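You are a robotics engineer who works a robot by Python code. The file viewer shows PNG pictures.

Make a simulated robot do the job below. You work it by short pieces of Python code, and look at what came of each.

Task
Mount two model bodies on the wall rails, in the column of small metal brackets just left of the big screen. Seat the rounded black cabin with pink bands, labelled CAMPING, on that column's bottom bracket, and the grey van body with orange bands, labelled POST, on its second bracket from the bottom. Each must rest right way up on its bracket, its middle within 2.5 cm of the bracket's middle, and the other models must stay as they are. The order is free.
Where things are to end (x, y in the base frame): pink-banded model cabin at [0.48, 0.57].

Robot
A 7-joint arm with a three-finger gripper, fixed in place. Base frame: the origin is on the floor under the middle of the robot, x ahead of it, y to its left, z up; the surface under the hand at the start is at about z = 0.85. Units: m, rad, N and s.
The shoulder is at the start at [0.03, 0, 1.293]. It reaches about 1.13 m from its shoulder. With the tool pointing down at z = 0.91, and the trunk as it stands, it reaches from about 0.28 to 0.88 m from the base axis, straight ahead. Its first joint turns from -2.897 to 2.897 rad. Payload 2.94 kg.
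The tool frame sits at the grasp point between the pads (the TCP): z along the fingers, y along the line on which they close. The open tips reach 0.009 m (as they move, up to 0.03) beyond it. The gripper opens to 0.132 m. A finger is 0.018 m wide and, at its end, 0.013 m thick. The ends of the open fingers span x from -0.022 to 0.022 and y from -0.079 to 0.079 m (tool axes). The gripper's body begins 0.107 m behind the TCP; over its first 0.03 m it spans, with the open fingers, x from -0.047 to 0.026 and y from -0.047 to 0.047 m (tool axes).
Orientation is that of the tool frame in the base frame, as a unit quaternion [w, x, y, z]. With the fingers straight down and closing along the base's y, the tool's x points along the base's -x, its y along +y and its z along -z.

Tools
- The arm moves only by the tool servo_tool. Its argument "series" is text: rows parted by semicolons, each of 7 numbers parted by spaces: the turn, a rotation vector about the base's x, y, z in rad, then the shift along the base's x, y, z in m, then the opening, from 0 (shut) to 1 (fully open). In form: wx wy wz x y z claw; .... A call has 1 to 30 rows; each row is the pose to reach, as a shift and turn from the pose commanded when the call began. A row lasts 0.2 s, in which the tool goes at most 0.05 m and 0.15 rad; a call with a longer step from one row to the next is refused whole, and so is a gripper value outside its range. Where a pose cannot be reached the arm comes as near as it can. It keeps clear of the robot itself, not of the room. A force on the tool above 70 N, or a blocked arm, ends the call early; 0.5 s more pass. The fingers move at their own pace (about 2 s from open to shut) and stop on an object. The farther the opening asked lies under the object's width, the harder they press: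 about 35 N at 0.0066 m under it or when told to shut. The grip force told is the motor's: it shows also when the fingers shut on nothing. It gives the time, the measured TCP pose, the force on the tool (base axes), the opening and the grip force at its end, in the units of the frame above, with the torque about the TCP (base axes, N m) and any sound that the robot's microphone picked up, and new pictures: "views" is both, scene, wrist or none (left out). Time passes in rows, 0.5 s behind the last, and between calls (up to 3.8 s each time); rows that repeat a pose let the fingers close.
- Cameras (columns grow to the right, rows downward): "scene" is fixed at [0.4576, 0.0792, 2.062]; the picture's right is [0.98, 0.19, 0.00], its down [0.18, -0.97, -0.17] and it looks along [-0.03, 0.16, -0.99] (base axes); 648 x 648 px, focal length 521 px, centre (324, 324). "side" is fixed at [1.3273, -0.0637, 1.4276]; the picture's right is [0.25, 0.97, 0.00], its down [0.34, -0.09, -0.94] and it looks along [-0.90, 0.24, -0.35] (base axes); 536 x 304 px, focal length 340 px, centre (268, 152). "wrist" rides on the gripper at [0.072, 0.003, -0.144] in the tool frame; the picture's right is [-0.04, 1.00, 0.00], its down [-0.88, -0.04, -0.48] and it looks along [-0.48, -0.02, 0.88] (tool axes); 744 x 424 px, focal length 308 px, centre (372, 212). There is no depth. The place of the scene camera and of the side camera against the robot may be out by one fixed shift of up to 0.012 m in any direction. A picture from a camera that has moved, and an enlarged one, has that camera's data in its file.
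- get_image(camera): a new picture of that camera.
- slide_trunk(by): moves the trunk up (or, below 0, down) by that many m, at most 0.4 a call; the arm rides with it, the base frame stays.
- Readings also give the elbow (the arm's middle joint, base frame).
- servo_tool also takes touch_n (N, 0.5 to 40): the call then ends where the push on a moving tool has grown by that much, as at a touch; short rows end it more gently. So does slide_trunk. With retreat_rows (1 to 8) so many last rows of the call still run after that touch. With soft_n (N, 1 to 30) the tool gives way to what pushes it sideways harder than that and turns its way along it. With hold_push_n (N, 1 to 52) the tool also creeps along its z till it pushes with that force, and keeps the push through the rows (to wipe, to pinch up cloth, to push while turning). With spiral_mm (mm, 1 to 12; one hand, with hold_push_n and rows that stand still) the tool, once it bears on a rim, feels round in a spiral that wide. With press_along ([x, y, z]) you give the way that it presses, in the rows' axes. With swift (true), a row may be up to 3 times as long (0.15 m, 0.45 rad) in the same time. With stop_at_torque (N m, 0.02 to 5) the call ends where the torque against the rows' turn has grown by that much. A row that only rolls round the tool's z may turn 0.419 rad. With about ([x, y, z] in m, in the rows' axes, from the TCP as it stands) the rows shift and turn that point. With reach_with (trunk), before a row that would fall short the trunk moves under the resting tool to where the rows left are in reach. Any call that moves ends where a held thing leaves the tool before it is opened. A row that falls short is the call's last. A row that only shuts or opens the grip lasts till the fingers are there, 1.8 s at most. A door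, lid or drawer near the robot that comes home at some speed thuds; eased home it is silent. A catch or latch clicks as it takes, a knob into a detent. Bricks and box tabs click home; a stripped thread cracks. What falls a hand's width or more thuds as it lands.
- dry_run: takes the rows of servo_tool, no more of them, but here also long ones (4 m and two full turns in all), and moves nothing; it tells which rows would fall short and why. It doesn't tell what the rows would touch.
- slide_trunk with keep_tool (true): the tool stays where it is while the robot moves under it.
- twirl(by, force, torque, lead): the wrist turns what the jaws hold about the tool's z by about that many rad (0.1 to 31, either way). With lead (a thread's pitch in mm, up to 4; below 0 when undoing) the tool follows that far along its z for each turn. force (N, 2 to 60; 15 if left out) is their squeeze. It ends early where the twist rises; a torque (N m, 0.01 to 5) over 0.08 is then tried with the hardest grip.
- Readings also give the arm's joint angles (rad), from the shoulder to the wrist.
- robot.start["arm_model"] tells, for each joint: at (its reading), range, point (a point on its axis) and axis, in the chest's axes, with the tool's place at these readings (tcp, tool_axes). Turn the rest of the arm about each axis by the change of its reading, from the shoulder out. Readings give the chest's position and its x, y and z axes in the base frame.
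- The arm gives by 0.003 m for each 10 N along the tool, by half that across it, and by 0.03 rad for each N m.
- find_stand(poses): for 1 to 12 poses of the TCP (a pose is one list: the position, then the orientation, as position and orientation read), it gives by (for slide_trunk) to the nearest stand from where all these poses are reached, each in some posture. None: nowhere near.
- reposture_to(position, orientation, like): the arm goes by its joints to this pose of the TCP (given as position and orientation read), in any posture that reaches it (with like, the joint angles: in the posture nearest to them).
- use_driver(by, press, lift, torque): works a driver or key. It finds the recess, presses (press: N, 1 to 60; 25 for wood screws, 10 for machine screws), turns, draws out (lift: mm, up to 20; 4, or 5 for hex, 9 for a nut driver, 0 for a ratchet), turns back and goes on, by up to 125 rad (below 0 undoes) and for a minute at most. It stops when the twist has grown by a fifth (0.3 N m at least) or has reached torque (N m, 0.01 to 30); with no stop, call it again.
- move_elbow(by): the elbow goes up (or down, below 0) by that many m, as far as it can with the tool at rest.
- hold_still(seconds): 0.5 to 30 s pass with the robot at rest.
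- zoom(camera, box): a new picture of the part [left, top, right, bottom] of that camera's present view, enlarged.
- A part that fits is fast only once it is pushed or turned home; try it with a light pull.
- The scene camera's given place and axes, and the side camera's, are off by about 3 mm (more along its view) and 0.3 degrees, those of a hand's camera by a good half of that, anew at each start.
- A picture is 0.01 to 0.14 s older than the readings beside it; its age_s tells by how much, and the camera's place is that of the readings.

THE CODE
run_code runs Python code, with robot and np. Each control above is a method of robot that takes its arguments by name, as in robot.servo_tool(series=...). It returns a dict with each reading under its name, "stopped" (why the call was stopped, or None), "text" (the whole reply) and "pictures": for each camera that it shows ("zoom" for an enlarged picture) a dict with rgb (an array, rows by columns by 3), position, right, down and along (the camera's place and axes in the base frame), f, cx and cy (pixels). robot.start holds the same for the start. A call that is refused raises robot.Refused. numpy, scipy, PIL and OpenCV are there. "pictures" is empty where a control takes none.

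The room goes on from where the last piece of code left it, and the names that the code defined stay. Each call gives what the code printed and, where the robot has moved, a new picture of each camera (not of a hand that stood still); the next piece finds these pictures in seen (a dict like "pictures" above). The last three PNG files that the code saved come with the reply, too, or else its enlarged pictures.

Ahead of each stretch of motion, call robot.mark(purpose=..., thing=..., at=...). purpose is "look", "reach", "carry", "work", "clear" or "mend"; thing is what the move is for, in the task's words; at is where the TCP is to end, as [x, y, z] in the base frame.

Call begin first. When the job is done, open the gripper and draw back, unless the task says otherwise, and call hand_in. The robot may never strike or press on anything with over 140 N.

Request:
begin()

```text
The code runs in /workdir/runs/start0.
clock: 0.0
position: [0.586, 0.06, 1.3111]
orientation: [-0.002, 0.0, 1.0, -0.001]
ft_force: [0.4, -0.8, 0.1]
torque: [-0.02, 0.02, -0.01]
grip_width: 0.132
grip_force: 0.1
joint angles: [-0.108, 0.199, 0.136, 1.646, 0.0, 1.157, 0.108]
elbow: [0.1879, 0.0156, 1.7132]
trunk travel left (down, up): [-0.357, 0.183]
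chest position: [0.0054, 0.0016, 1.2912]
chest axes: [[1.0, 0.0, -0.0043], [0.0, 1.0, -0.0014], [0.0043, 0.0014, 1.0]]
at 0 s; pictures: scene, wrist, side
```

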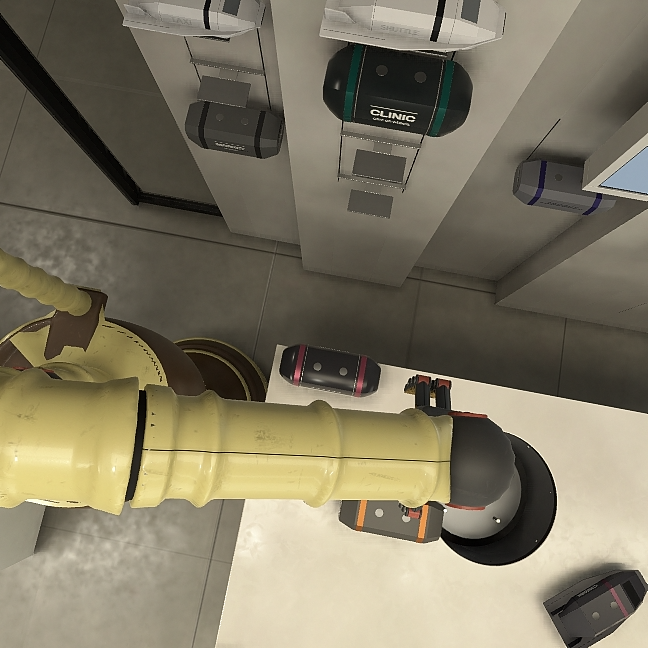

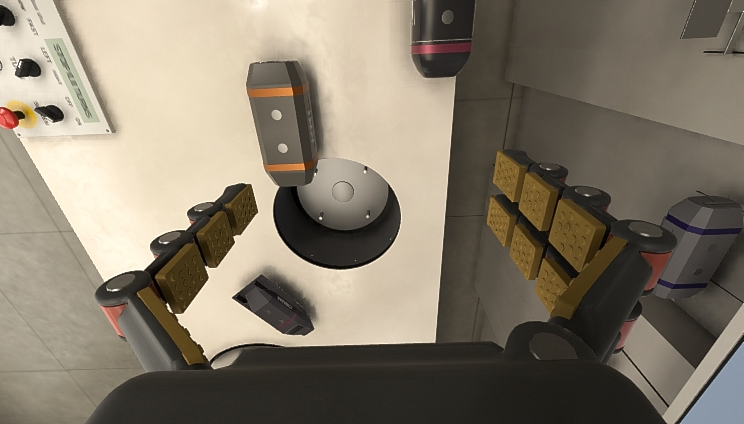

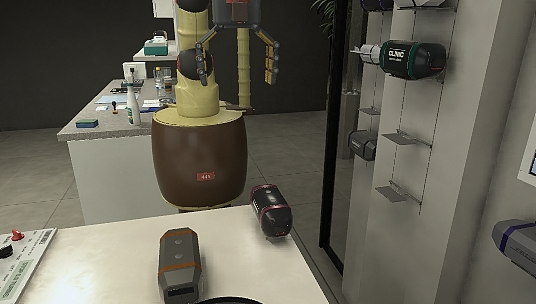

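```python
from PIL import Image
import json
s=robot.start
print(s.keys())
print(s['arm_model'])
for k,p in s['pictures'].items():
    print(k,{a:(b if a!='rgb' else b.shape) for a,b in p.items()})
z1=robot.zoom(camera='scene',box=[310,110,430,230])
z2=robot.zoom(camera='side',box=[345,105,465,225])
z3=robot.zoom(camera='scene',box=[270,310,390,430])
for z in (z1,z2,z3):
    print(z['text']); print({a:(b if a!='rgb' else b.shape) for a,b in z['pictures']['zoom'].items()})
```

```text
dict_keys(['stopped', 'text', 'clock', 'position', 'orientation', 'ft_force', 'torque', 'grip_width', 'grip_force', 'joint angles', 'elbow', 'trunk travel left (down, up)', 'chest position', 'chest axes', 'pictures', 'arm_model'])
{'at': [-0.10786, 0.19949, 0.13701, 1.64515, 0.0, 1.15663, 0.10786], 'range': [[-2.86234, 2.86234], [-1.46608, 2.05949], [-0.45379, 1.65806], [0.03491, 2.56563], [-2.86234, 2.86234], [-2.00713, 2.00713], [-3.00197, 3.00197]], 'point': [[0.0252, -0.0015, -0.1768], [0.0244, -0.0018, 0.0012], [0.0675, 0.0027, 0.2205], [0.1791, 0.0146, 0.4184], [0.3161, 0.0294, 0.4044], [0.5724, 0.0573, 0.2934], [0.5729, 0.0574, 0.2234]], 'axis': [[0.0043, 0.0014, -1.0], [-0.1077, 0.9942, 0.0009], [-0.1077, 0.9942, 0.0009], [-0.1077, 0.9942, 0.0009], [0.9132, 0.0993, -0.3952], [-0.1077, 0.9942, 0.0009], [0.0077, 0.0018, -1.0]], 'slides': [False, False, False, False, False, False, False], 'tcp': [0.5745, 0.0578, 0.0254], 'tool_axes': [[-1.0, 0.0, -0.0077], [-0.0001, 1.0, 0.0018], [0.0077, 0.0018, -1.0]]}
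scene {'position': array([0.4576, 0.0792, 2.062 ]), 'right': array([0.9823, 0.1873, 0.    ]), 'down': array([ 0.1847, -0.9685, -0.1671]), 'along': array([-0.0313,  0.1641, -0.9859]), 'f': 521.3, 'cx': 324.0, 'cy': 324.0, 'age_s': 0.121, 'rgb': (648, 648, 3)}
wrist {'position': array([0.5136, 0.0637, 1.4547]), 'right': array([ 0.0432,  0.9991, -0.0013]), 'down': array([ 0.8783, -0.0374,  0.4765]), 'along': array([ 0.4761, -0.0216, -0.8791]), 'f': 308.5, 'cx': 372.0, 'cy': 212.0, 'age_s': 0.018, 'rgb': (424, 744, 3)}
side {'position': array([ 1.3273, -0.0637,  1.4276]), 'right': array([0.2548, 0.967 , 0.    ]), 'down': array([ 0.3423, -0.0902, -0.9352]), 'along': array([-0.9044,  0.2383, -0.354 ]), 'f': 340.5, 'cx': 268.0, 'cy': 152.0, 'age_s': 0.09, 'rgb': (304, 536, 3)}
5.40 times; it has an f, cx and cy of its own
{'position': array([0.4576, 0.0792, 2.062 ]), 'right': array([0.9823, 0.1873, 0.    ]), 'down': array([ 0.1847, -0.9685, -0.1671]), 'along': array([-0.0313,  0.1641, -0.9859]), 'f': 2815.0, 'cx': 75.6, 'cy': 1155.6, 'age_s': 0.121, 'rgb': (648, 648, 3)}
2.53 times; it has an f, cx and cy of its own
{'position': array([ 1.3273, -0.0637,  1.4276]), 'right': array([0.2548, 0.967 , 0.    ]), 'down': array([ 0.3423, -0.0902, -0.9352]), 'along': array([-0.9044,  0.2383, -0.354 ]), 'f': 862.5, 'cx': -79.1, 'cy': 119.1, 'age_s': 0.09, 'rgb': (304, 536, 3)}
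5.40 times; it has an f, cx and cy of its own
{'position': array([0.4576, 0.0792, 2.062 ]), 'right': array([0.9823, 0.1873, 0.    ]), 'down': array([ 0.1847, -0.9685, -0.1671]), 'along': array([-0.0313,  0.1641, -0.9859]), 'f': 2815.0, 'cx': 291.6, 'cy': 75.6, 'age_s': 0.121, 'rgb': (648, 648, 3)}
at 0 s; pictures: 002_zoom.png, 003_zoom.png, 004_zoom.png
```

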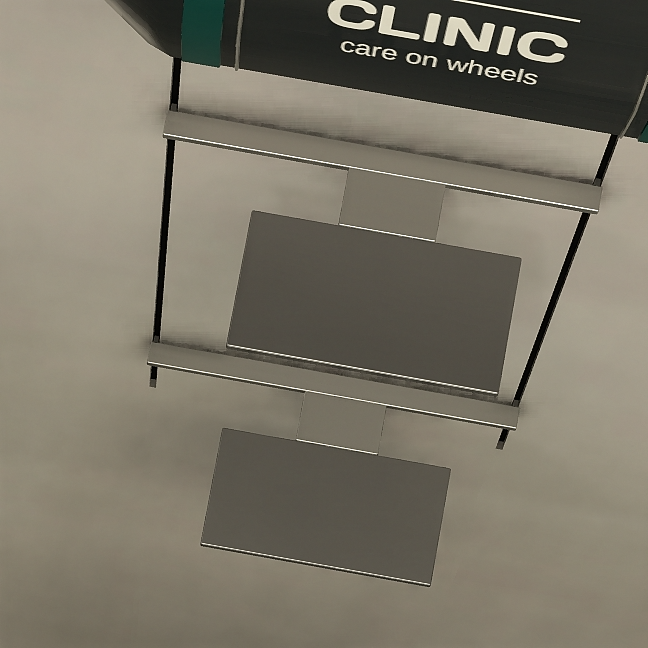

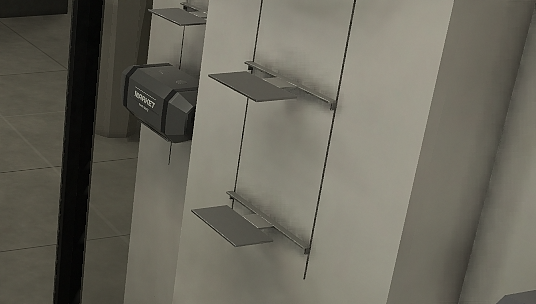

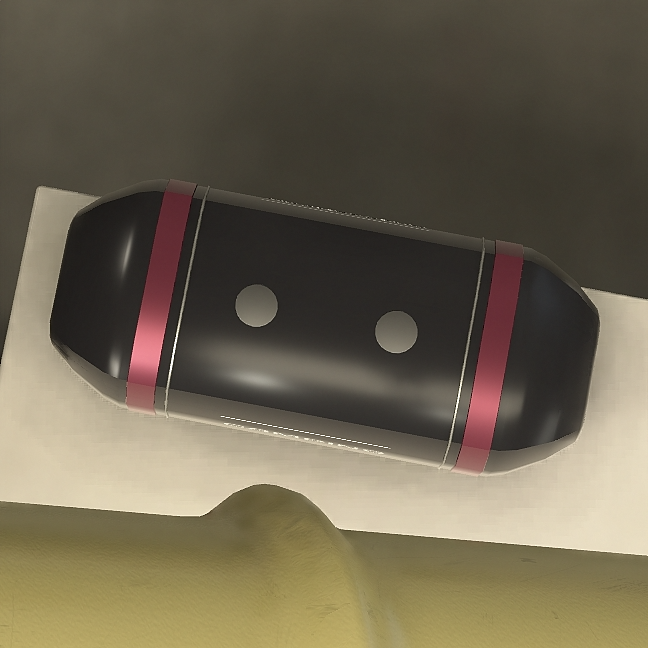

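```python
def Z(cam,box,name=None,scale=1):
    z=robot.zoom(camera=cam,box=box)['pictures']['zoom']
    if name:
        im=Image.fromarray(z['rgb']); 
        if scale!=1:
            im=im.resize((im.width*scale,im.height*scale),Image.LANCZOS)
            z=dict(z); z['f']*=scale; z['cx']*=scale; z['cy']*=scale; z['rgb']=np.array(im)
        im.save(name)
    return z
def ray(p,u,v):
    d=np.array(p['along'])+np.array(p['right'])*(u-p['cx'])/p['f']+np.array(p['down'])*(v-p['cy'])/p['f']
    return np.array(p['position']),d/np.linalg.norm(d)
def tri(*obs):
    A=np.zeros((3,3));b=np.zeros(3)
    R=[ray(*o) for o in obs]
    for o,d in R:
        M=np.eye(3)-np.outer(d,d);A+=M;b+=M@o
    x=np.linalg.solve(A,b)
    return x,[round(float(np.linalg.norm(np.cross(x-o,d))),4) for o,d in R]
def atz(p,u,v,z):
    o,d=ray(p,u,v);return o+d*(z-o[2])/d[2]
def proj(p,X):
    r=np.array(X)-p['position'];a=r@p['along']
    return np.array([p['cx']+p['f']*(r@p['right'])/a,p['cy']+p['f']*(r@p['down'])/a])
np.set_printoptions(precision=4,suppress=True)
zb_scene=z1['pictures']['zoom']; zc_scene=z3['pictures']['zoom']
zc_side=Z('side',[225,178,331,238],'a.png',2)
zv_side=Z('side',[110,220,258,304],'b.png',2)
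zb_side=Z('side',[340,120,499,210],'c.png',2)
```

```text
at 0 s; pictures: a.png, b.png, c.png
```

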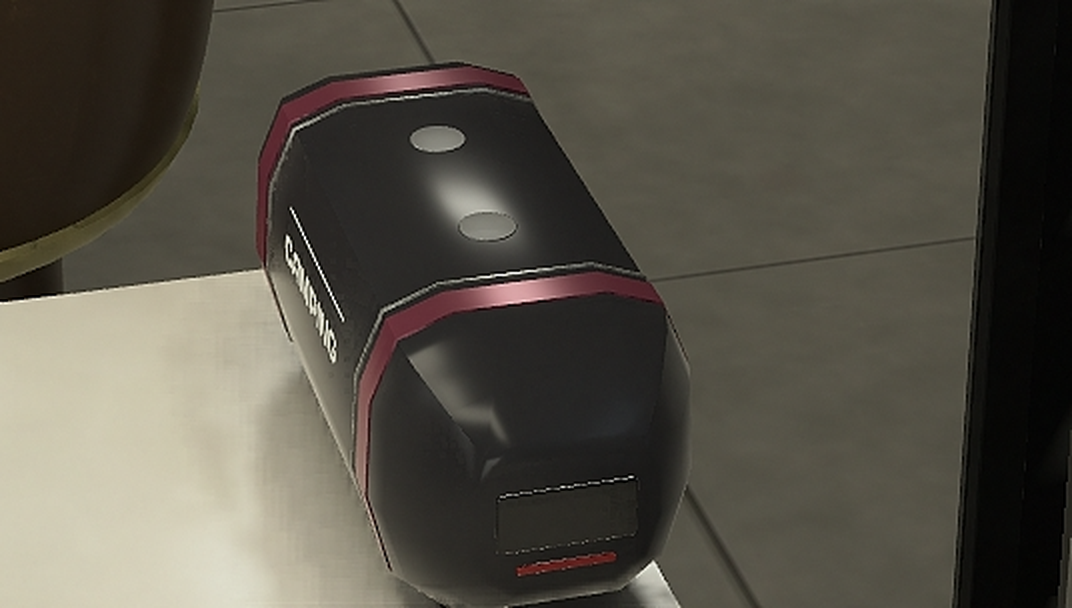

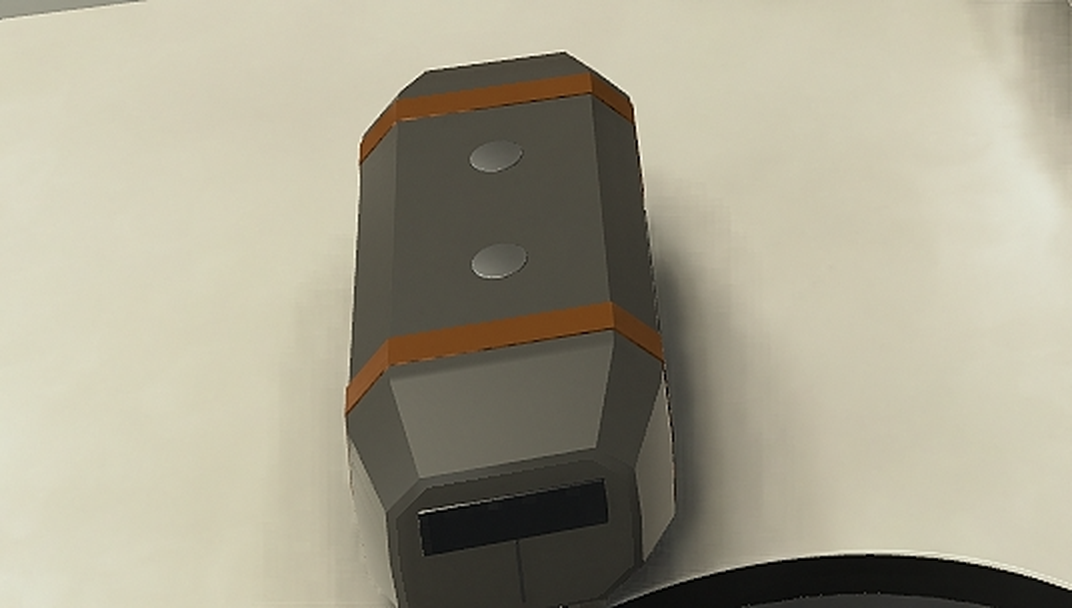

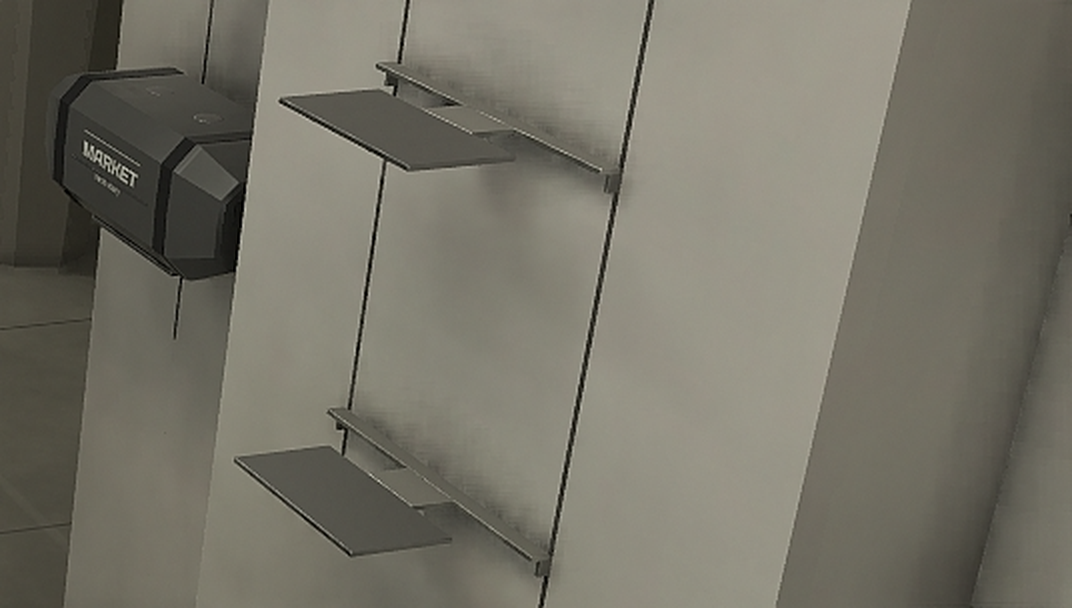

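```python
zv_wr=Z('wrist',[160,50,416,196],'a.png',2)
zc_wr=Z('wrist',[370,0,528,90],'b.png',1)
zv_sc=Z('scene',[330,460,450,580],'c.png',1)
```

```text
at 0 s; pictures: a.png, b.png, c.png
```

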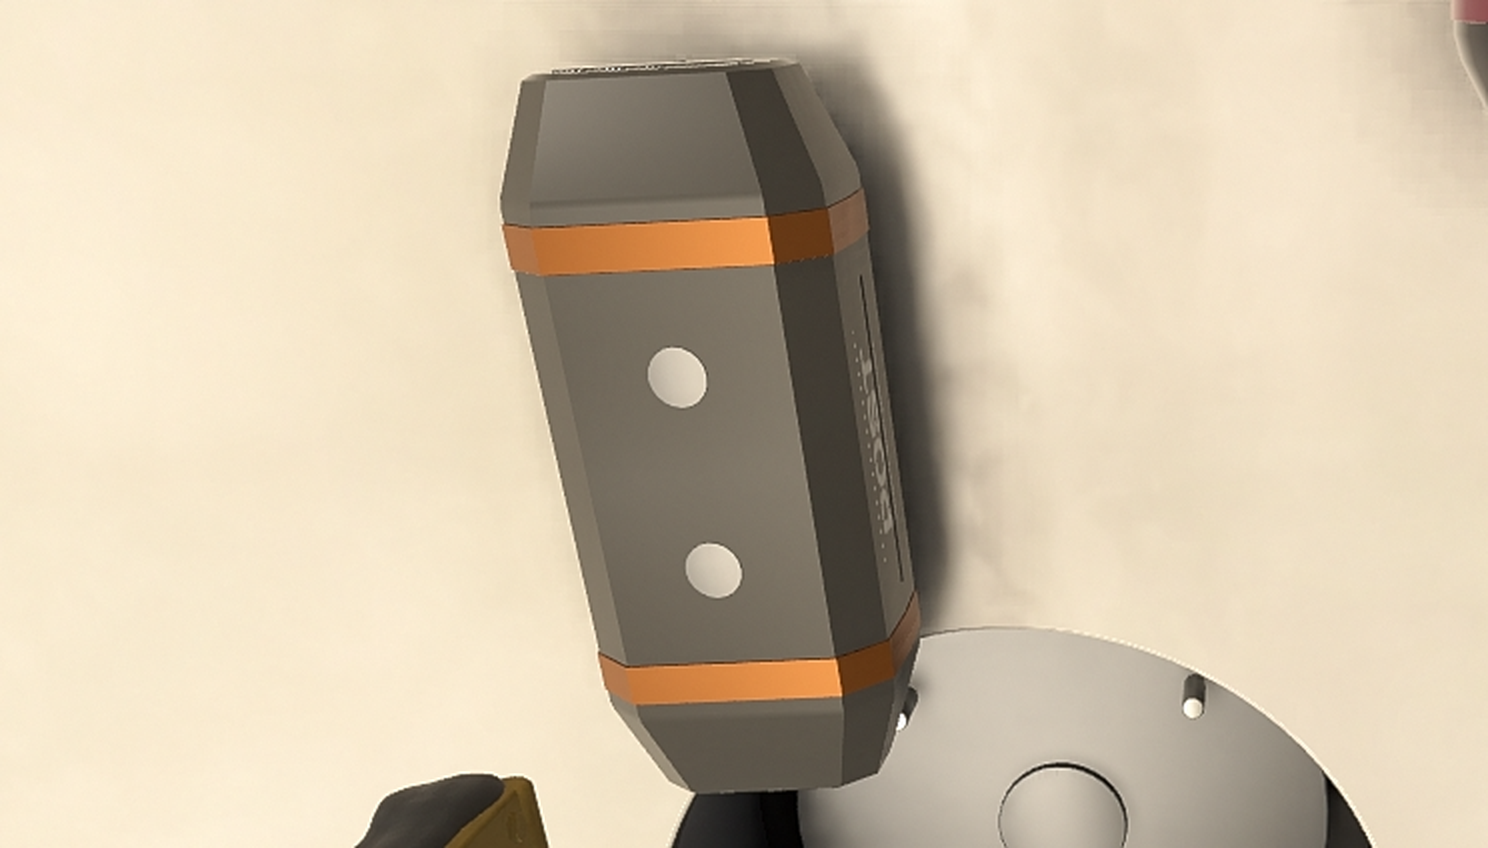

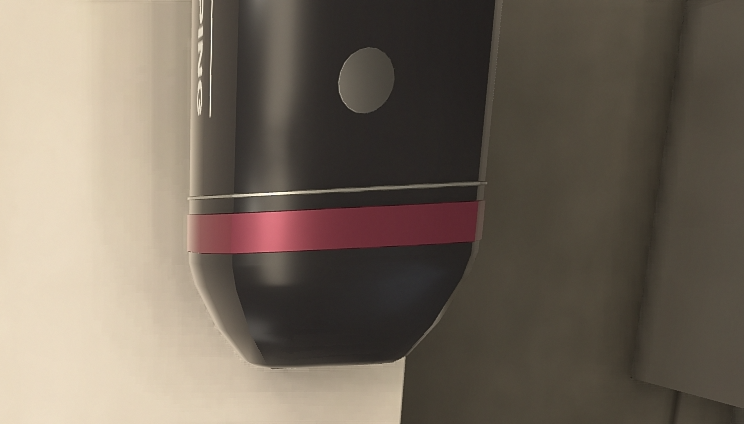

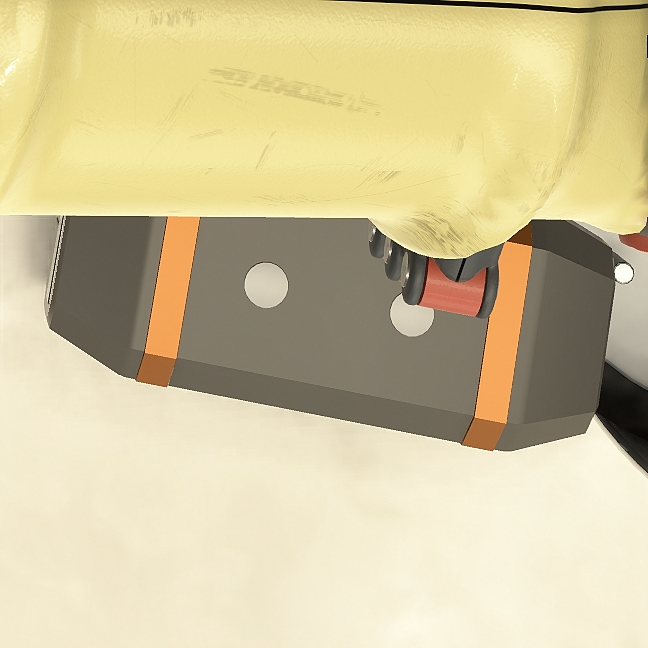

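```python
print('cabin dots')
print(tri((zc_scene,256.5,305.5),(zc_side,437,138)))
print(tri((zc_scene,396.5,332),(zc_side,487,226)))
print(tri((zc_scene,396.5,332),(zc_side,487,226),(zc_wr,366.5,80)))
print(tri((zc_side,487,226),(zc_wr,366.5,80)))
print('van dots')
print(tri((zv_sc,266,285),(zv_side,496,156)))
print(tri((zv_sc,412,314),(zv_side,499,260)))
print(tri((zv_wr,677,377),(zv_side,496,156)))
print(tri((zv_wr,713,570),(zv_side,499,260)))
print('upper bracket')
U=[tri((zb_scene,*a),(zb_side,*b)) for a,b in [((227,346),(279,98)),((498,393),(409,168)),((521,258),(515,158)),((252,211),(380,89))]]
for u in U:print(u)
print(np.mean([u[0] for u in U],0))
print('lower bracket')
L=[tri((zb_scene,*a),(zb_side,*b)) for a,b in [((201,544),(234,458)),((430,584),(353,554)),((450,468),(452,540)),((223,428),(331,446))]]
for u in L:print(u)
print(np.mean([u[0] for u in L],0))
print('bars')
for a,b in [((163,135),(376,64)),((598,211),(603,172)),((147,362),(327,410)),((516,428),(536,560)),((339,224),(426,109)),((435,240),(473,133)),((499,448),(540,620))]:
    print(tri((zb_scene,*a),(zb_side,*b)))
zk_side=Z('side',[340,20,499,110],'a.png',2)
zk_sc=Z('scene',[310,0,490,180],'b.png',1)
zz=Z('side',[150,0,327,100],'c.png',2)
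```

```text
cabin dots
(array([0.4261, 0.173 , 0.9452]), [0.0014, 0.0014])
(array([0.4826, 0.173 , 0.9452]), [0.0014, 0.0014])
(array([0.4833, 0.1721, 0.9453]), [0.0011, 0.0021, 0.0017])
(array([0.4844, 0.1722, 0.9459]), [0.0017, 0.0017])
van dots
(array([ 0.6077, -0.098 ,  0.9381]), [0.0019, 0.0019])
(array([ 0.6641, -0.0979,  0.9386]), [0.0019, 0.0019])
(array([ 0.6073, -0.0964,  0.9376]), [0.0003, 0.0003])
(array([ 0.6627, -0.0964,  0.9374]), [0.0003, 0.0003])
upper bracket
(array([0.4252, 0.5447, 1.0981]), [0.0002, 0.0002])
(array([0.5254, 0.5453, 1.0976]), [0.0, 0.0])
(array([0.525 , 0.5988, 1.0973]), [0.0002, 0.0002])
(array([0.4249, 0.5989, 1.098 ]), [0.0004, 0.0004])
[0.4751 0.5719 1.0977]
lower bracket
(array([0.4243, 0.5446, 0.9094]), [0.0007, 0.0007])
(array([0.5244, 0.5455, 0.9089]), [0.0008, 0.0008])
(array([0.5239, 0.5988, 0.9086]), [0.0002, 0.0002])
(array([0.4243, 0.5991, 0.909 ]), [0.001, 0.001])
[0.4742 0.572  0.909 ]
bars
(array([0.3871, 0.6226, 1.0975]), [0.0002, 0.0002])
(array([0.5501, 0.623 , 1.0972]), [0.0003, 0.0003])
(array([0.386 , 0.6225, 0.9087]), [0.0004, 0.0004])
(array([0.5495, 0.6235, 0.9081]), [0.0012, 0.0012])
(array([0.4575, 0.6003, 1.098 ]), [0.0009, 0.0009])
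(array([0.493 , 0.6001, 1.0981]), [0.0004, 0.0004])
(array([0.5473, 0.6311, 0.8737]), [0.0034, 0.0034])
at 0 s; pictures: a.png, b.png, c.png
```

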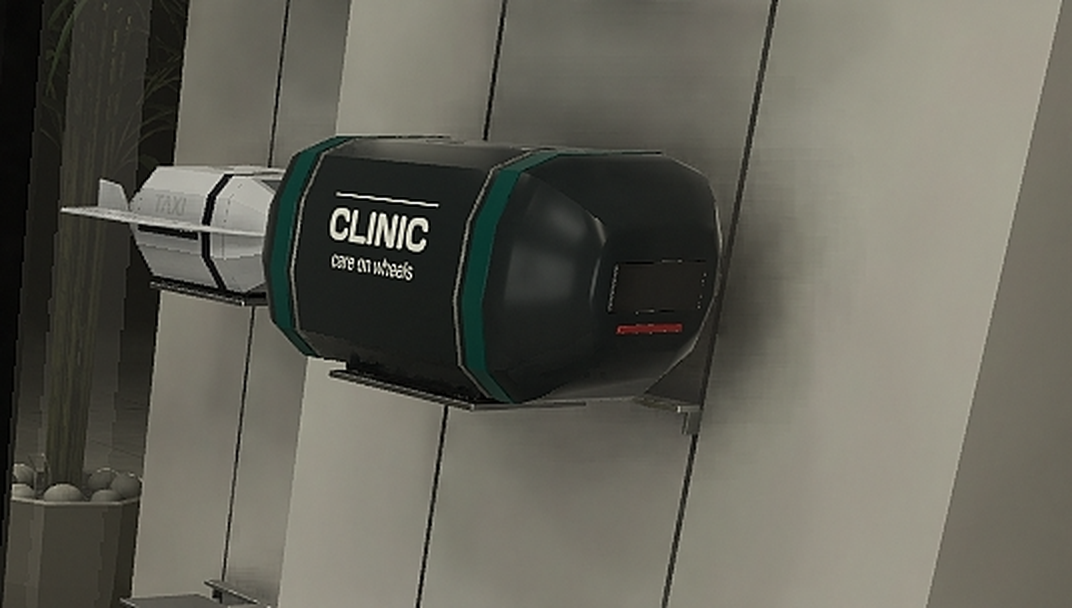

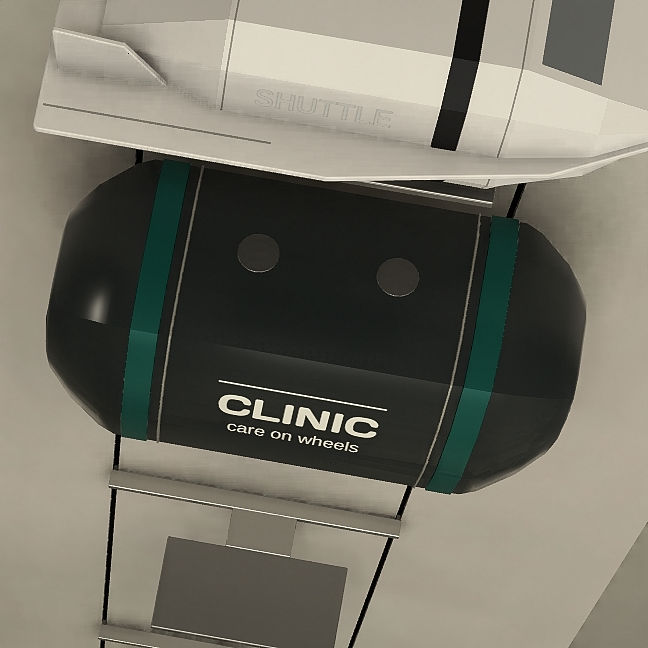

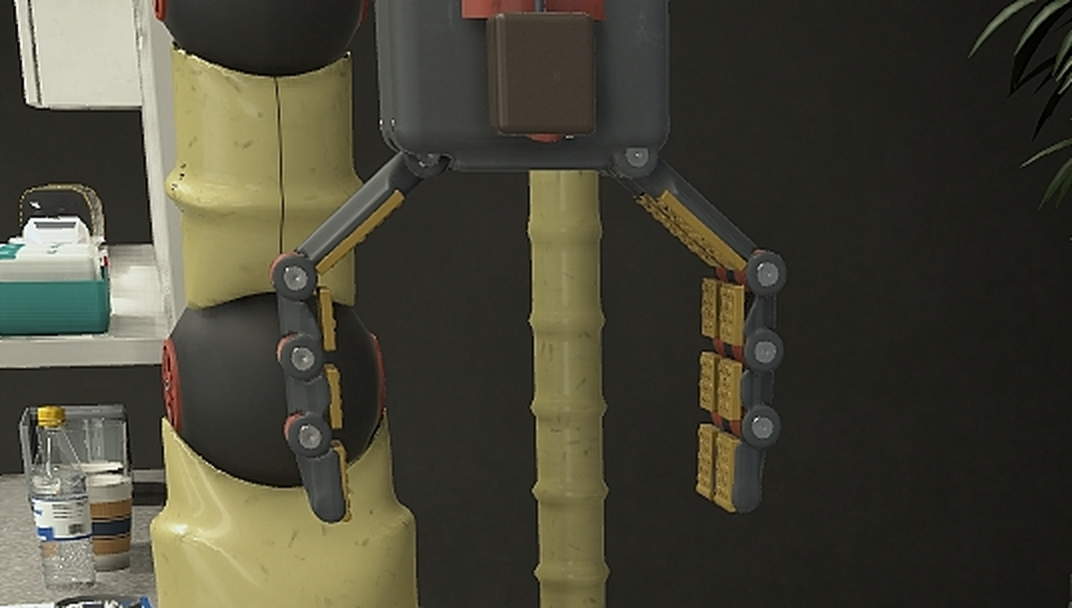

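```python
P=robot.start['pictures']
print('pilaster floor',atz(P['scene'],303,270,0),atz(P['scene'],402,287,0), 'left col',atz(P['scene'],230,232,0))
print('market',tri((P['scene'],234,130),(P['side'],363,144)))
print('van band corners')
for a,b in [((541,275),(398,122)),((774,263),(592,93)),((627,666),(388,339)),((837,658),(611,301)),((833,254),(633,122)),((513,269),(360,165)),((598,653),(346,390)),((546,80),(428,71)),((727,71),(565,52)),((692,791),(420,478)),((840,785),(596,447))]:
    print(tri((zv_wr,*a),(zv_side,*b)))
print('cabin outline at z=0.905')
for u,v in [(52,320),(68,230),(599,320),(580,437),(168,179),(128,410),(522,244),(485,474)]:
    print(atz(zc_scene,u,v,0.905),atz(zc_scene,u,v,0.92))
print('table corner',atz(zc_scene,37,186,0.85))
zb_wr=Z('wrist',[620,0,744,71],'a.png',1)
zl_sc=Z('scene',[110,0,310,200],'b.png',1)
zf_sc=Z('scene',[290,190,430,330],'c.png',1)
```

```text
pilaster floor [0.266  0.6261 0.    ] [0.6747 0.6314 0.    ] left col [-0.062   0.7287  0.    ]
market (array([0.1341, 0.6639, 0.9575]), [0.0037, 0.0037])
van band corners
(array([ 0.5788, -0.1283,  0.9375]), [0.0004, 0.0004])
(array([ 0.5785, -0.064 ,  0.9377]), [0.0006, 0.0006])
(array([ 0.6914, -0.1287,  0.9366]), [0.0002, 0.0002])
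(array([ 0.6914, -0.0639,  0.9373]), [0.0003, 0.0003])
(array([ 0.5786, -0.0509,  0.9236]), [0.0003, 0.0003])
(array([ 0.5787, -0.1419,  0.9225]), [0.0, 0.0])
(array([ 0.6921, -0.1424,  0.9214]), [0.0001, 0.0001])
(array([ 0.5316, -0.1201,  0.926 ]), [0.0005, 0.0005])
(array([ 0.5315, -0.0718,  0.9257]), [0.0002, 0.0002])
(array([ 0.7386, -0.1206,  0.9242]), [0.0002, 0.0002])
(array([ 0.7385, -0.0722,  0.9242]), [0.0006, 0.0006])
cabin outline at z=0.905
[0.3433 0.1533 0.905 ] [0.3447 0.1523 0.92  ]
[0.3423 0.1909 0.905 ] [0.3438 0.1895 0.92  ]
[0.564  0.1954 0.905 ] [0.5626 0.1939 0.92  ]
[0.5645 0.1469 0.905 ] [0.5631 0.146  0.92  ]
[0.3787 0.2195 0.905 ] [0.3797 0.2177 0.92  ]
[0.3812 0.1231 0.905 ] [0.3822 0.1225 0.92  ]
[0.5275 0.2203 0.905 ] [0.5266 0.2185 0.92  ]
[0.529  0.1249 0.905 ] [0.5281 0.1243 0.92  ]
table corner [0.3197 0.2125 0.85  ]
at 0 s; pictures: a.png, b.png, c.png
```

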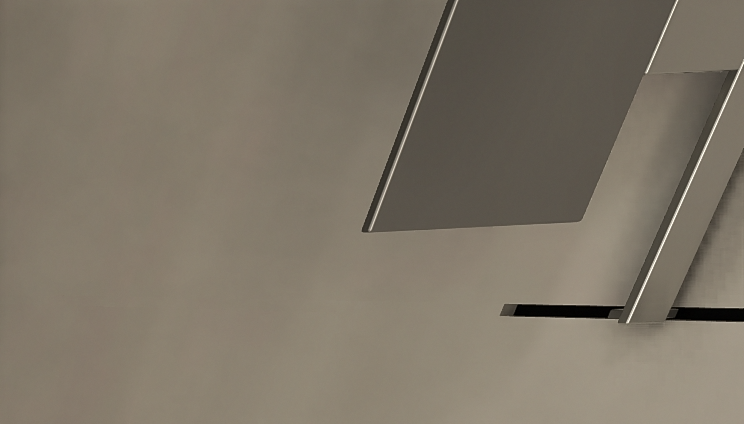

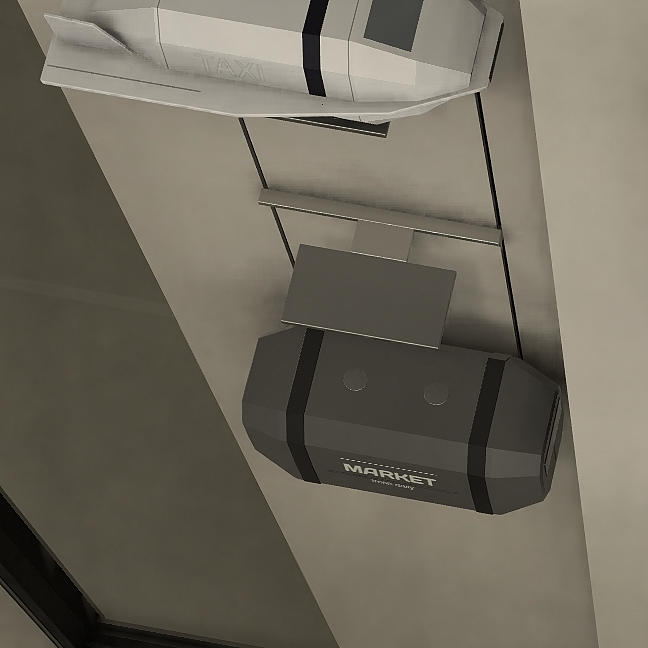

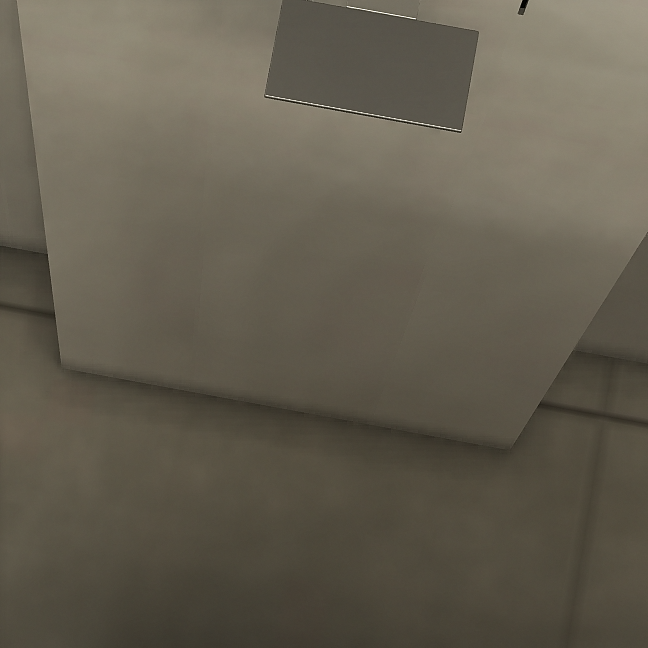

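```python
from scipy.spatial.transform import Rotation as Rot
for nm,a,b,c in [('front',(430,584),(353,554),(371,231)),('back',(450,468),(452,540),(581,220)),('bar',(516,428),(536,560),(628,323))]:
    print(nm,tri((zb_scene,*a),(zb_side,*b),(zb_wr,*c)),atz(zb_wr,*c,0.909))
print('bar back',atz(zb_wr,666,320,0.909),atz(zb_scene,520,406,0.909),atz(zb_scene,151,341,0.909),atz(zb_scene,602,186,1.0975),atz(zb_scene,167,110,1.0975))
print('floor',atz(zf_sc,62,367,0),atz(zf_sc,511,448,0))
def Rt(a,yaw=0):
    a=np.radians(a)
    z=np.array([np.cos(a),0,-np.sin(a)]);y=np.array([0,1.,0]);x=np.cross(y,z)
    return Rot.from_euler('z',yaw,degrees=True)*Rot.from_matrix(np.c_[x,y,z])
def q(R):
    v=R.as_quat();return [float(v[3]),float(v[0]),float(v[1]),float(v[2])]
def fromq(o): return Rot.from_quat([o[1],o[2],o[3],o[0]])
for a in (30,35,40):
    poses=[[0.435,0.172,0.91],[0.455,0.56,0.97],[0.615,-0.096,0.905],[0.455,0.56,1.155]]
    print(a,robot.find_stand(poses=[p+q(Rt(a)) for p in poses])['text'])
    for p in poses: print('  ',p,robot.find_stand(poses=[p+q(Rt(a))])['text'])
```

```text
front (array([0.5251, 0.5444, 0.9079]), [0.0012, 0.0021, 0.0028]) [0.526  0.5399 0.909 ]
back (array([0.5247, 0.5977, 0.9076]), [0.0015, 0.0016, 0.0029]) [0.5258 0.5928 0.909 ]
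bar (array([0.55  , 0.6227, 0.9069]), [0.001, 0.0025, 0.0028]) [0.5504 0.6166 0.909 ]
bar back [0.5501 0.6263 0.909 ] [0.549  0.6323 0.909 ] [0.3857 0.6319 0.909 ] [0.5498 0.6327 1.0975] [0.3866 0.6324 1.0975]
floor [0.267  0.6293 0.    ] [0.6682 0.6311 0.    ]
30 by: 0.0
   [0.435, 0.172, 0.91] by: 0.0
   [0.455, 0.56, 0.97] by: 0.0
   [0.615, -0.096, 0.905] by: 0.0
   [0.455, 0.56, 1.155] by: 0.0
35 by: 0.0
   [0.435, 0.172, 0.91] by: 0.0
   [0.455, 0.56, 0.97] by: 0.0
   [0.615, -0.096, 0.905] by: 0.0
   [0.455, 0.56, 1.155] by: 0.0
40 by: 0.0
   [0.435, 0.172, 0.91] by: 0.0
   [0.455, 0.56, 0.97] by: 0.0
   [0.615, -0.096, 0.905] by: 0.0
   [0.455, 0.56, 1.155] by: 0.0
at 0 s; pictures: scene, wrist, side
```

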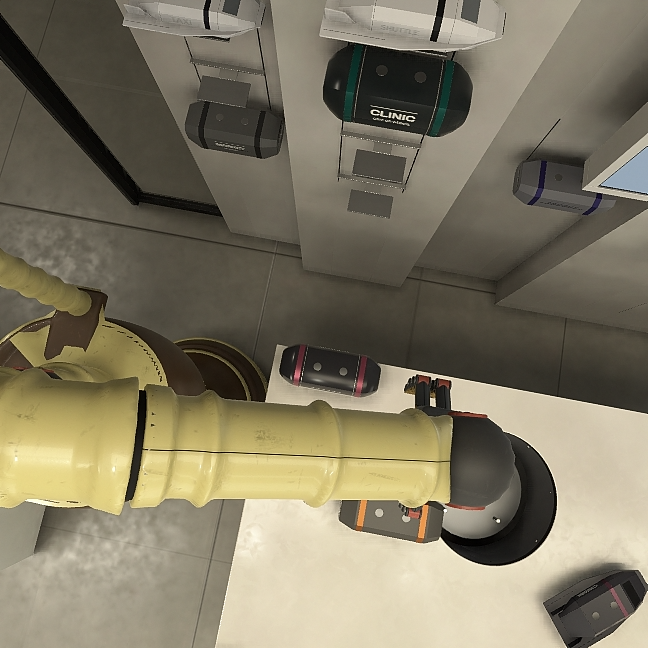

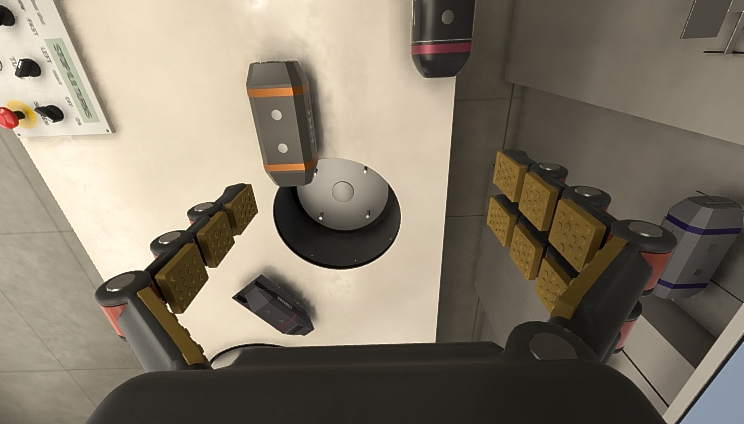

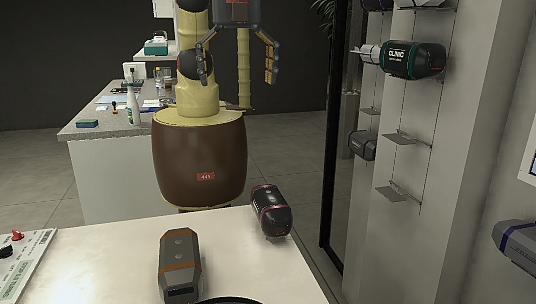

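```python
zg_side=Z('side',[190,20,300,82+10],'a.png',2)
zg_sc=Z('scene',[390,360,550,520],'b.png',1)
zt_side=Z('side',[340,0,480,80],'c.png',2)
print('taxi wing corner',tri((zl_sc,41,83),(zk_side,62,209)))
print('taxi fin top',tri((zl_sc,47,13),(zk_side,99,179)))
print('clinic dots',atz(zk_sc,258,253,1.382),atz(zk_sc,398,277,1.382))
print('clinic line',tri((zk_sc,219,381),(zk_side,337,193)),tri((zk_sc,386,409),(zk_side,438,205)))
```

```text
taxi wing corner (array([0.0287, 0.6166, 1.3225]), [0.0006, 0.0006])
taxi fin top (array([0.032 , 0.6393, 1.3402]), [0.0011, 0.0011])
clinic dots [0.4482 0.5725 1.382 ] [0.5049 0.5725 1.382 ]
clinic line (array([0.4418, 0.5278, 1.3604]), [0.0004, 0.0004]) (array([0.5106, 0.528 , 1.3604]), [0.0007, 0.0007])
at 0 s; pictures: a.png, b.png, c.png
```

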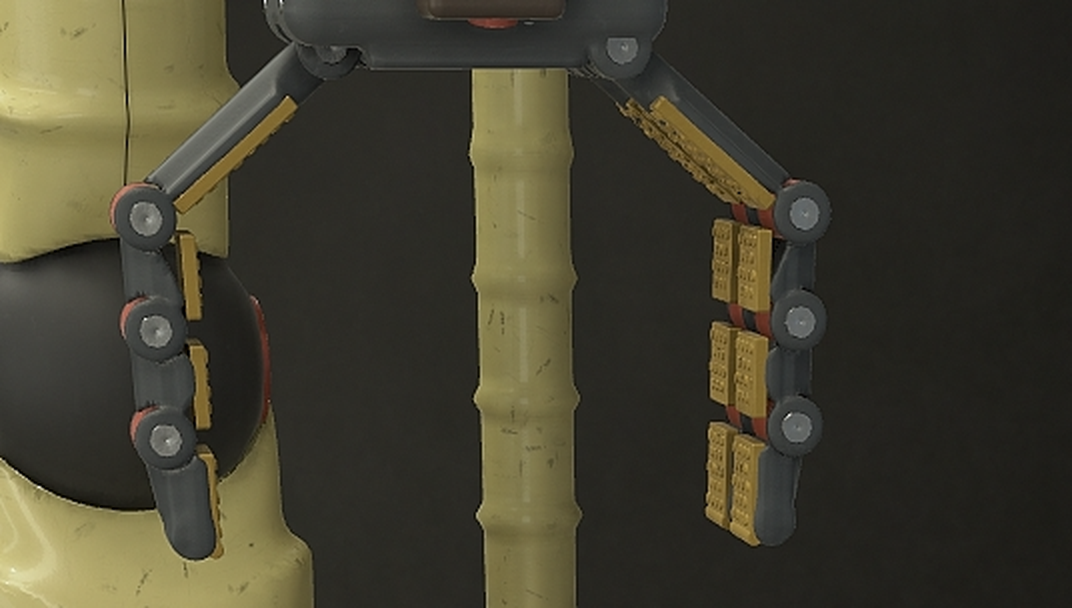

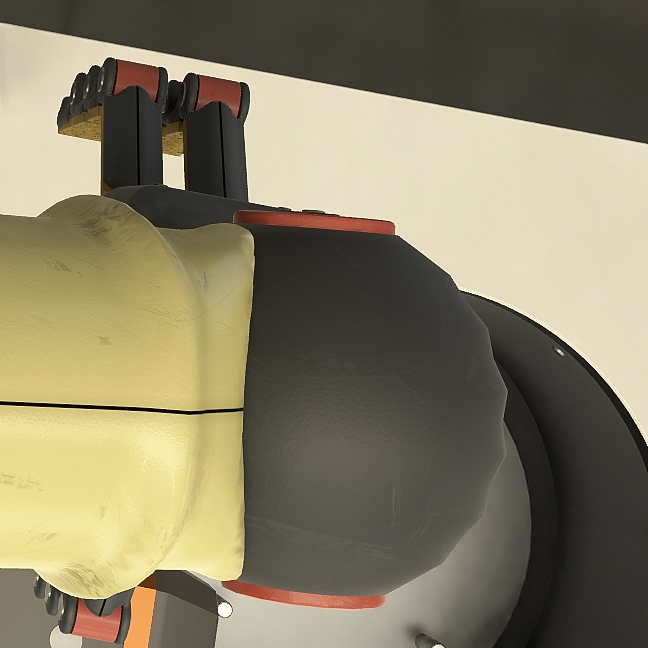

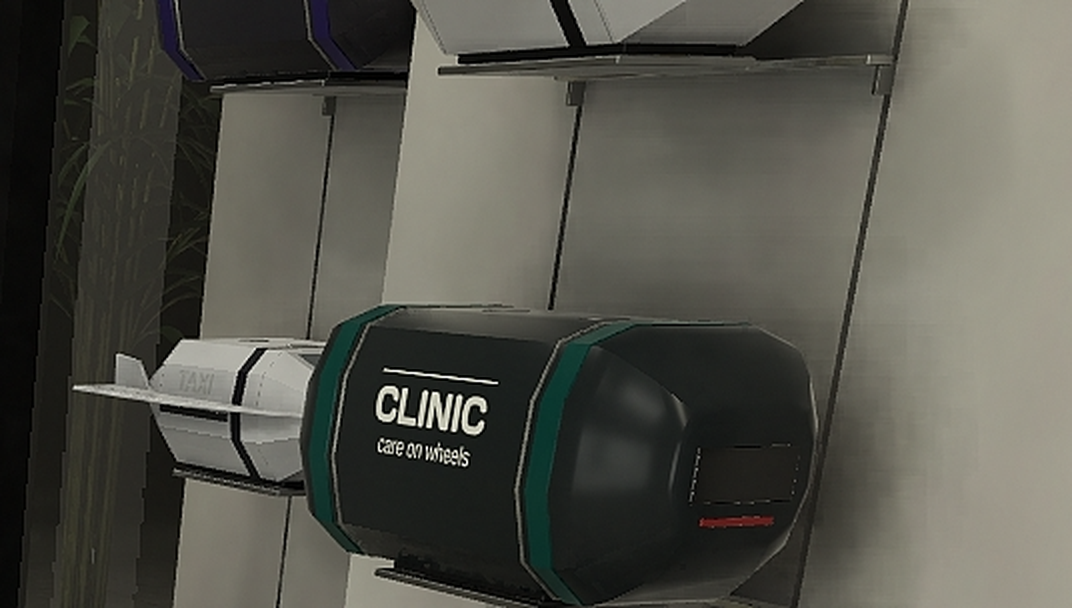

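```python
def atx(p,u,v,x):
    o,d=ray(p,u,v);return o+d*(x-o[0])/d[0]
def aty(p,u,v,y):
    o,d=ray(p,u,v);return o+d*(y-o[1])/d[1]
T0=np.array(robot.start['position'])
for nm,u,v,x in [('L k1',146,217,.596),('L k2',156,331,.596),('L k3',165,440,.596),('L k3 out',135,440,.596),('L pad',211,455,.595),('L tip',195,560,.595),('R k1',804,214,.609),('R k2',800,322,.609),('R k3',797,428,.609),('R k3 out',824,428,.609),('R k1 out',832,214,.609),('R pad',756,450,.608),('R tip',772,545,.608),('R base',622,48,.612)]:
    print(nm,atx(zg_side,u,v,x)-T0)
print('wrist caps',atz(zg_sc,315,214,1.515),atz(zg_sc,303,598,1.515),atz(zg_sc,508,430,1.515))
print('knuckles scene',atz(zg_sc,135,82,1.378)-T0,atz(zg_sc,216,97,1.378)-T0,atz(zg_sc,98,620,1.378)-T0)
print('taxi wing',[atz(zl_sc,u,v,1.3225) for u,v in [(255,117),(380,117),(488,88)]])
print('shuttle wing',[atz(zk_sc,u,v,1.511) for u,v in [(34,130),(330,180),(645,150)]])
def rows_to(p0,R0,way,g0,vmax=0.045,wmax=0.13):
    # way: list of (pos,Rot,grip); straight segments
    out=[];p,R,g=np.array(p0,float),R0,g0
    for w in way:
        p1,R1,g1=np.array(w[0],float),w[1],w[2]
        vm=w[3] if len(w)>3 else vmax
        rv=(R1*R.inv()).as_rotvec()
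        n=max(1,int(np.ceil(max(np.linalg.norm(p1-p)/vm,np.linalg.norm(rv)/wmax))))
        for i in range(1,n+1):
            t=i/n
            out.append((p+(p1-p)*t,Rot.from_rotvec(rv*t)*R,g+(g1-g)*t))
        p,R,g=p1,R1,g1
    return out
def ser(p0,R0,poses):
    return '; '.join(' '.join('%.5f'%v for v in [*(R*R0.inv()).as_rotvec(),*(np.array(p)-p0),g]) for p,R,g in poses)
R0=fromq(robot.start['orientation'])
for a in (32,36):
    ps=rows_to(T0,R0,[([0.42,0.172,1.0],Rt(a),1),([0.43,0.172,0.91],Rt(a),1),([0.43,0.172,0.99],Rt(a),1),([0.45,0.56,0.99],Rt(a),1)],1)
    print(len(ps),robot.dry_run(series=ser(T0,R0,ps))['text'])
```

```text
L k1 [ 0.01   -0.0756  0.0738]
L k2 [ 0.01   -0.075   0.0474]
L k3 [ 0.01   -0.0747  0.0214]
L k3 out [ 0.01   -0.0819  0.0216]
L pad [ 0.009  -0.0637  0.0172]
L tip [ 0.009  -0.0692 -0.0084]
R k1 [0.023  0.0845 0.0729]
R k2 [0.023  0.0837 0.0469]
R k3 [0.023  0.0832 0.0207]
R k3 out [0.023  0.0903 0.0205]
R k1 out [0.023  0.0918 0.0727]
R pad [0.022  0.0726 0.0155]
R tip [ 0.022   0.077  -0.0088]
R base [0.026  0.038  0.1116]
wrist caps [0.6038 0.1065 1.515 ] [0.6142 0.013  1.515 ] [0.659  0.0626 1.515 ]
knuckles scene [-0.0086  0.0841  0.0669] [0.0178 0.0843 0.0669] [ 0.006  -0.082   0.0669]
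taxi wing [array([0.1363, 0.6174, 1.3225]), array([0.1964, 0.6289, 1.3225]), array([0.2451, 0.6544, 1.3225])]
shuttle wing [array([0.3701, 0.5092, 1.511 ]), array([0.4686, 0.5093, 1.511 ]), array([0.5683, 0.5395, 1.511 ])]
23 would fall short: row 10, 11, 12, 13 (row 10: joint 3, 7 at its end (1 is at the shoulder); short by 0.01 m and 0.0 rad; another posture of the arm reaches the last pose; with reach_with the robot looks for a place from which the rows are in reach)
23 would fall short: row 11, 12 (row 11: joint 3, 7 at its end (1 is at the shoulder); short by 0.012 m and 0.017 rad; another posture of the arm reaches the last pose; with reach_with the robot looks for a place from which the rows are in reach)
at 0 s; pictures: scene, wrist, side
```

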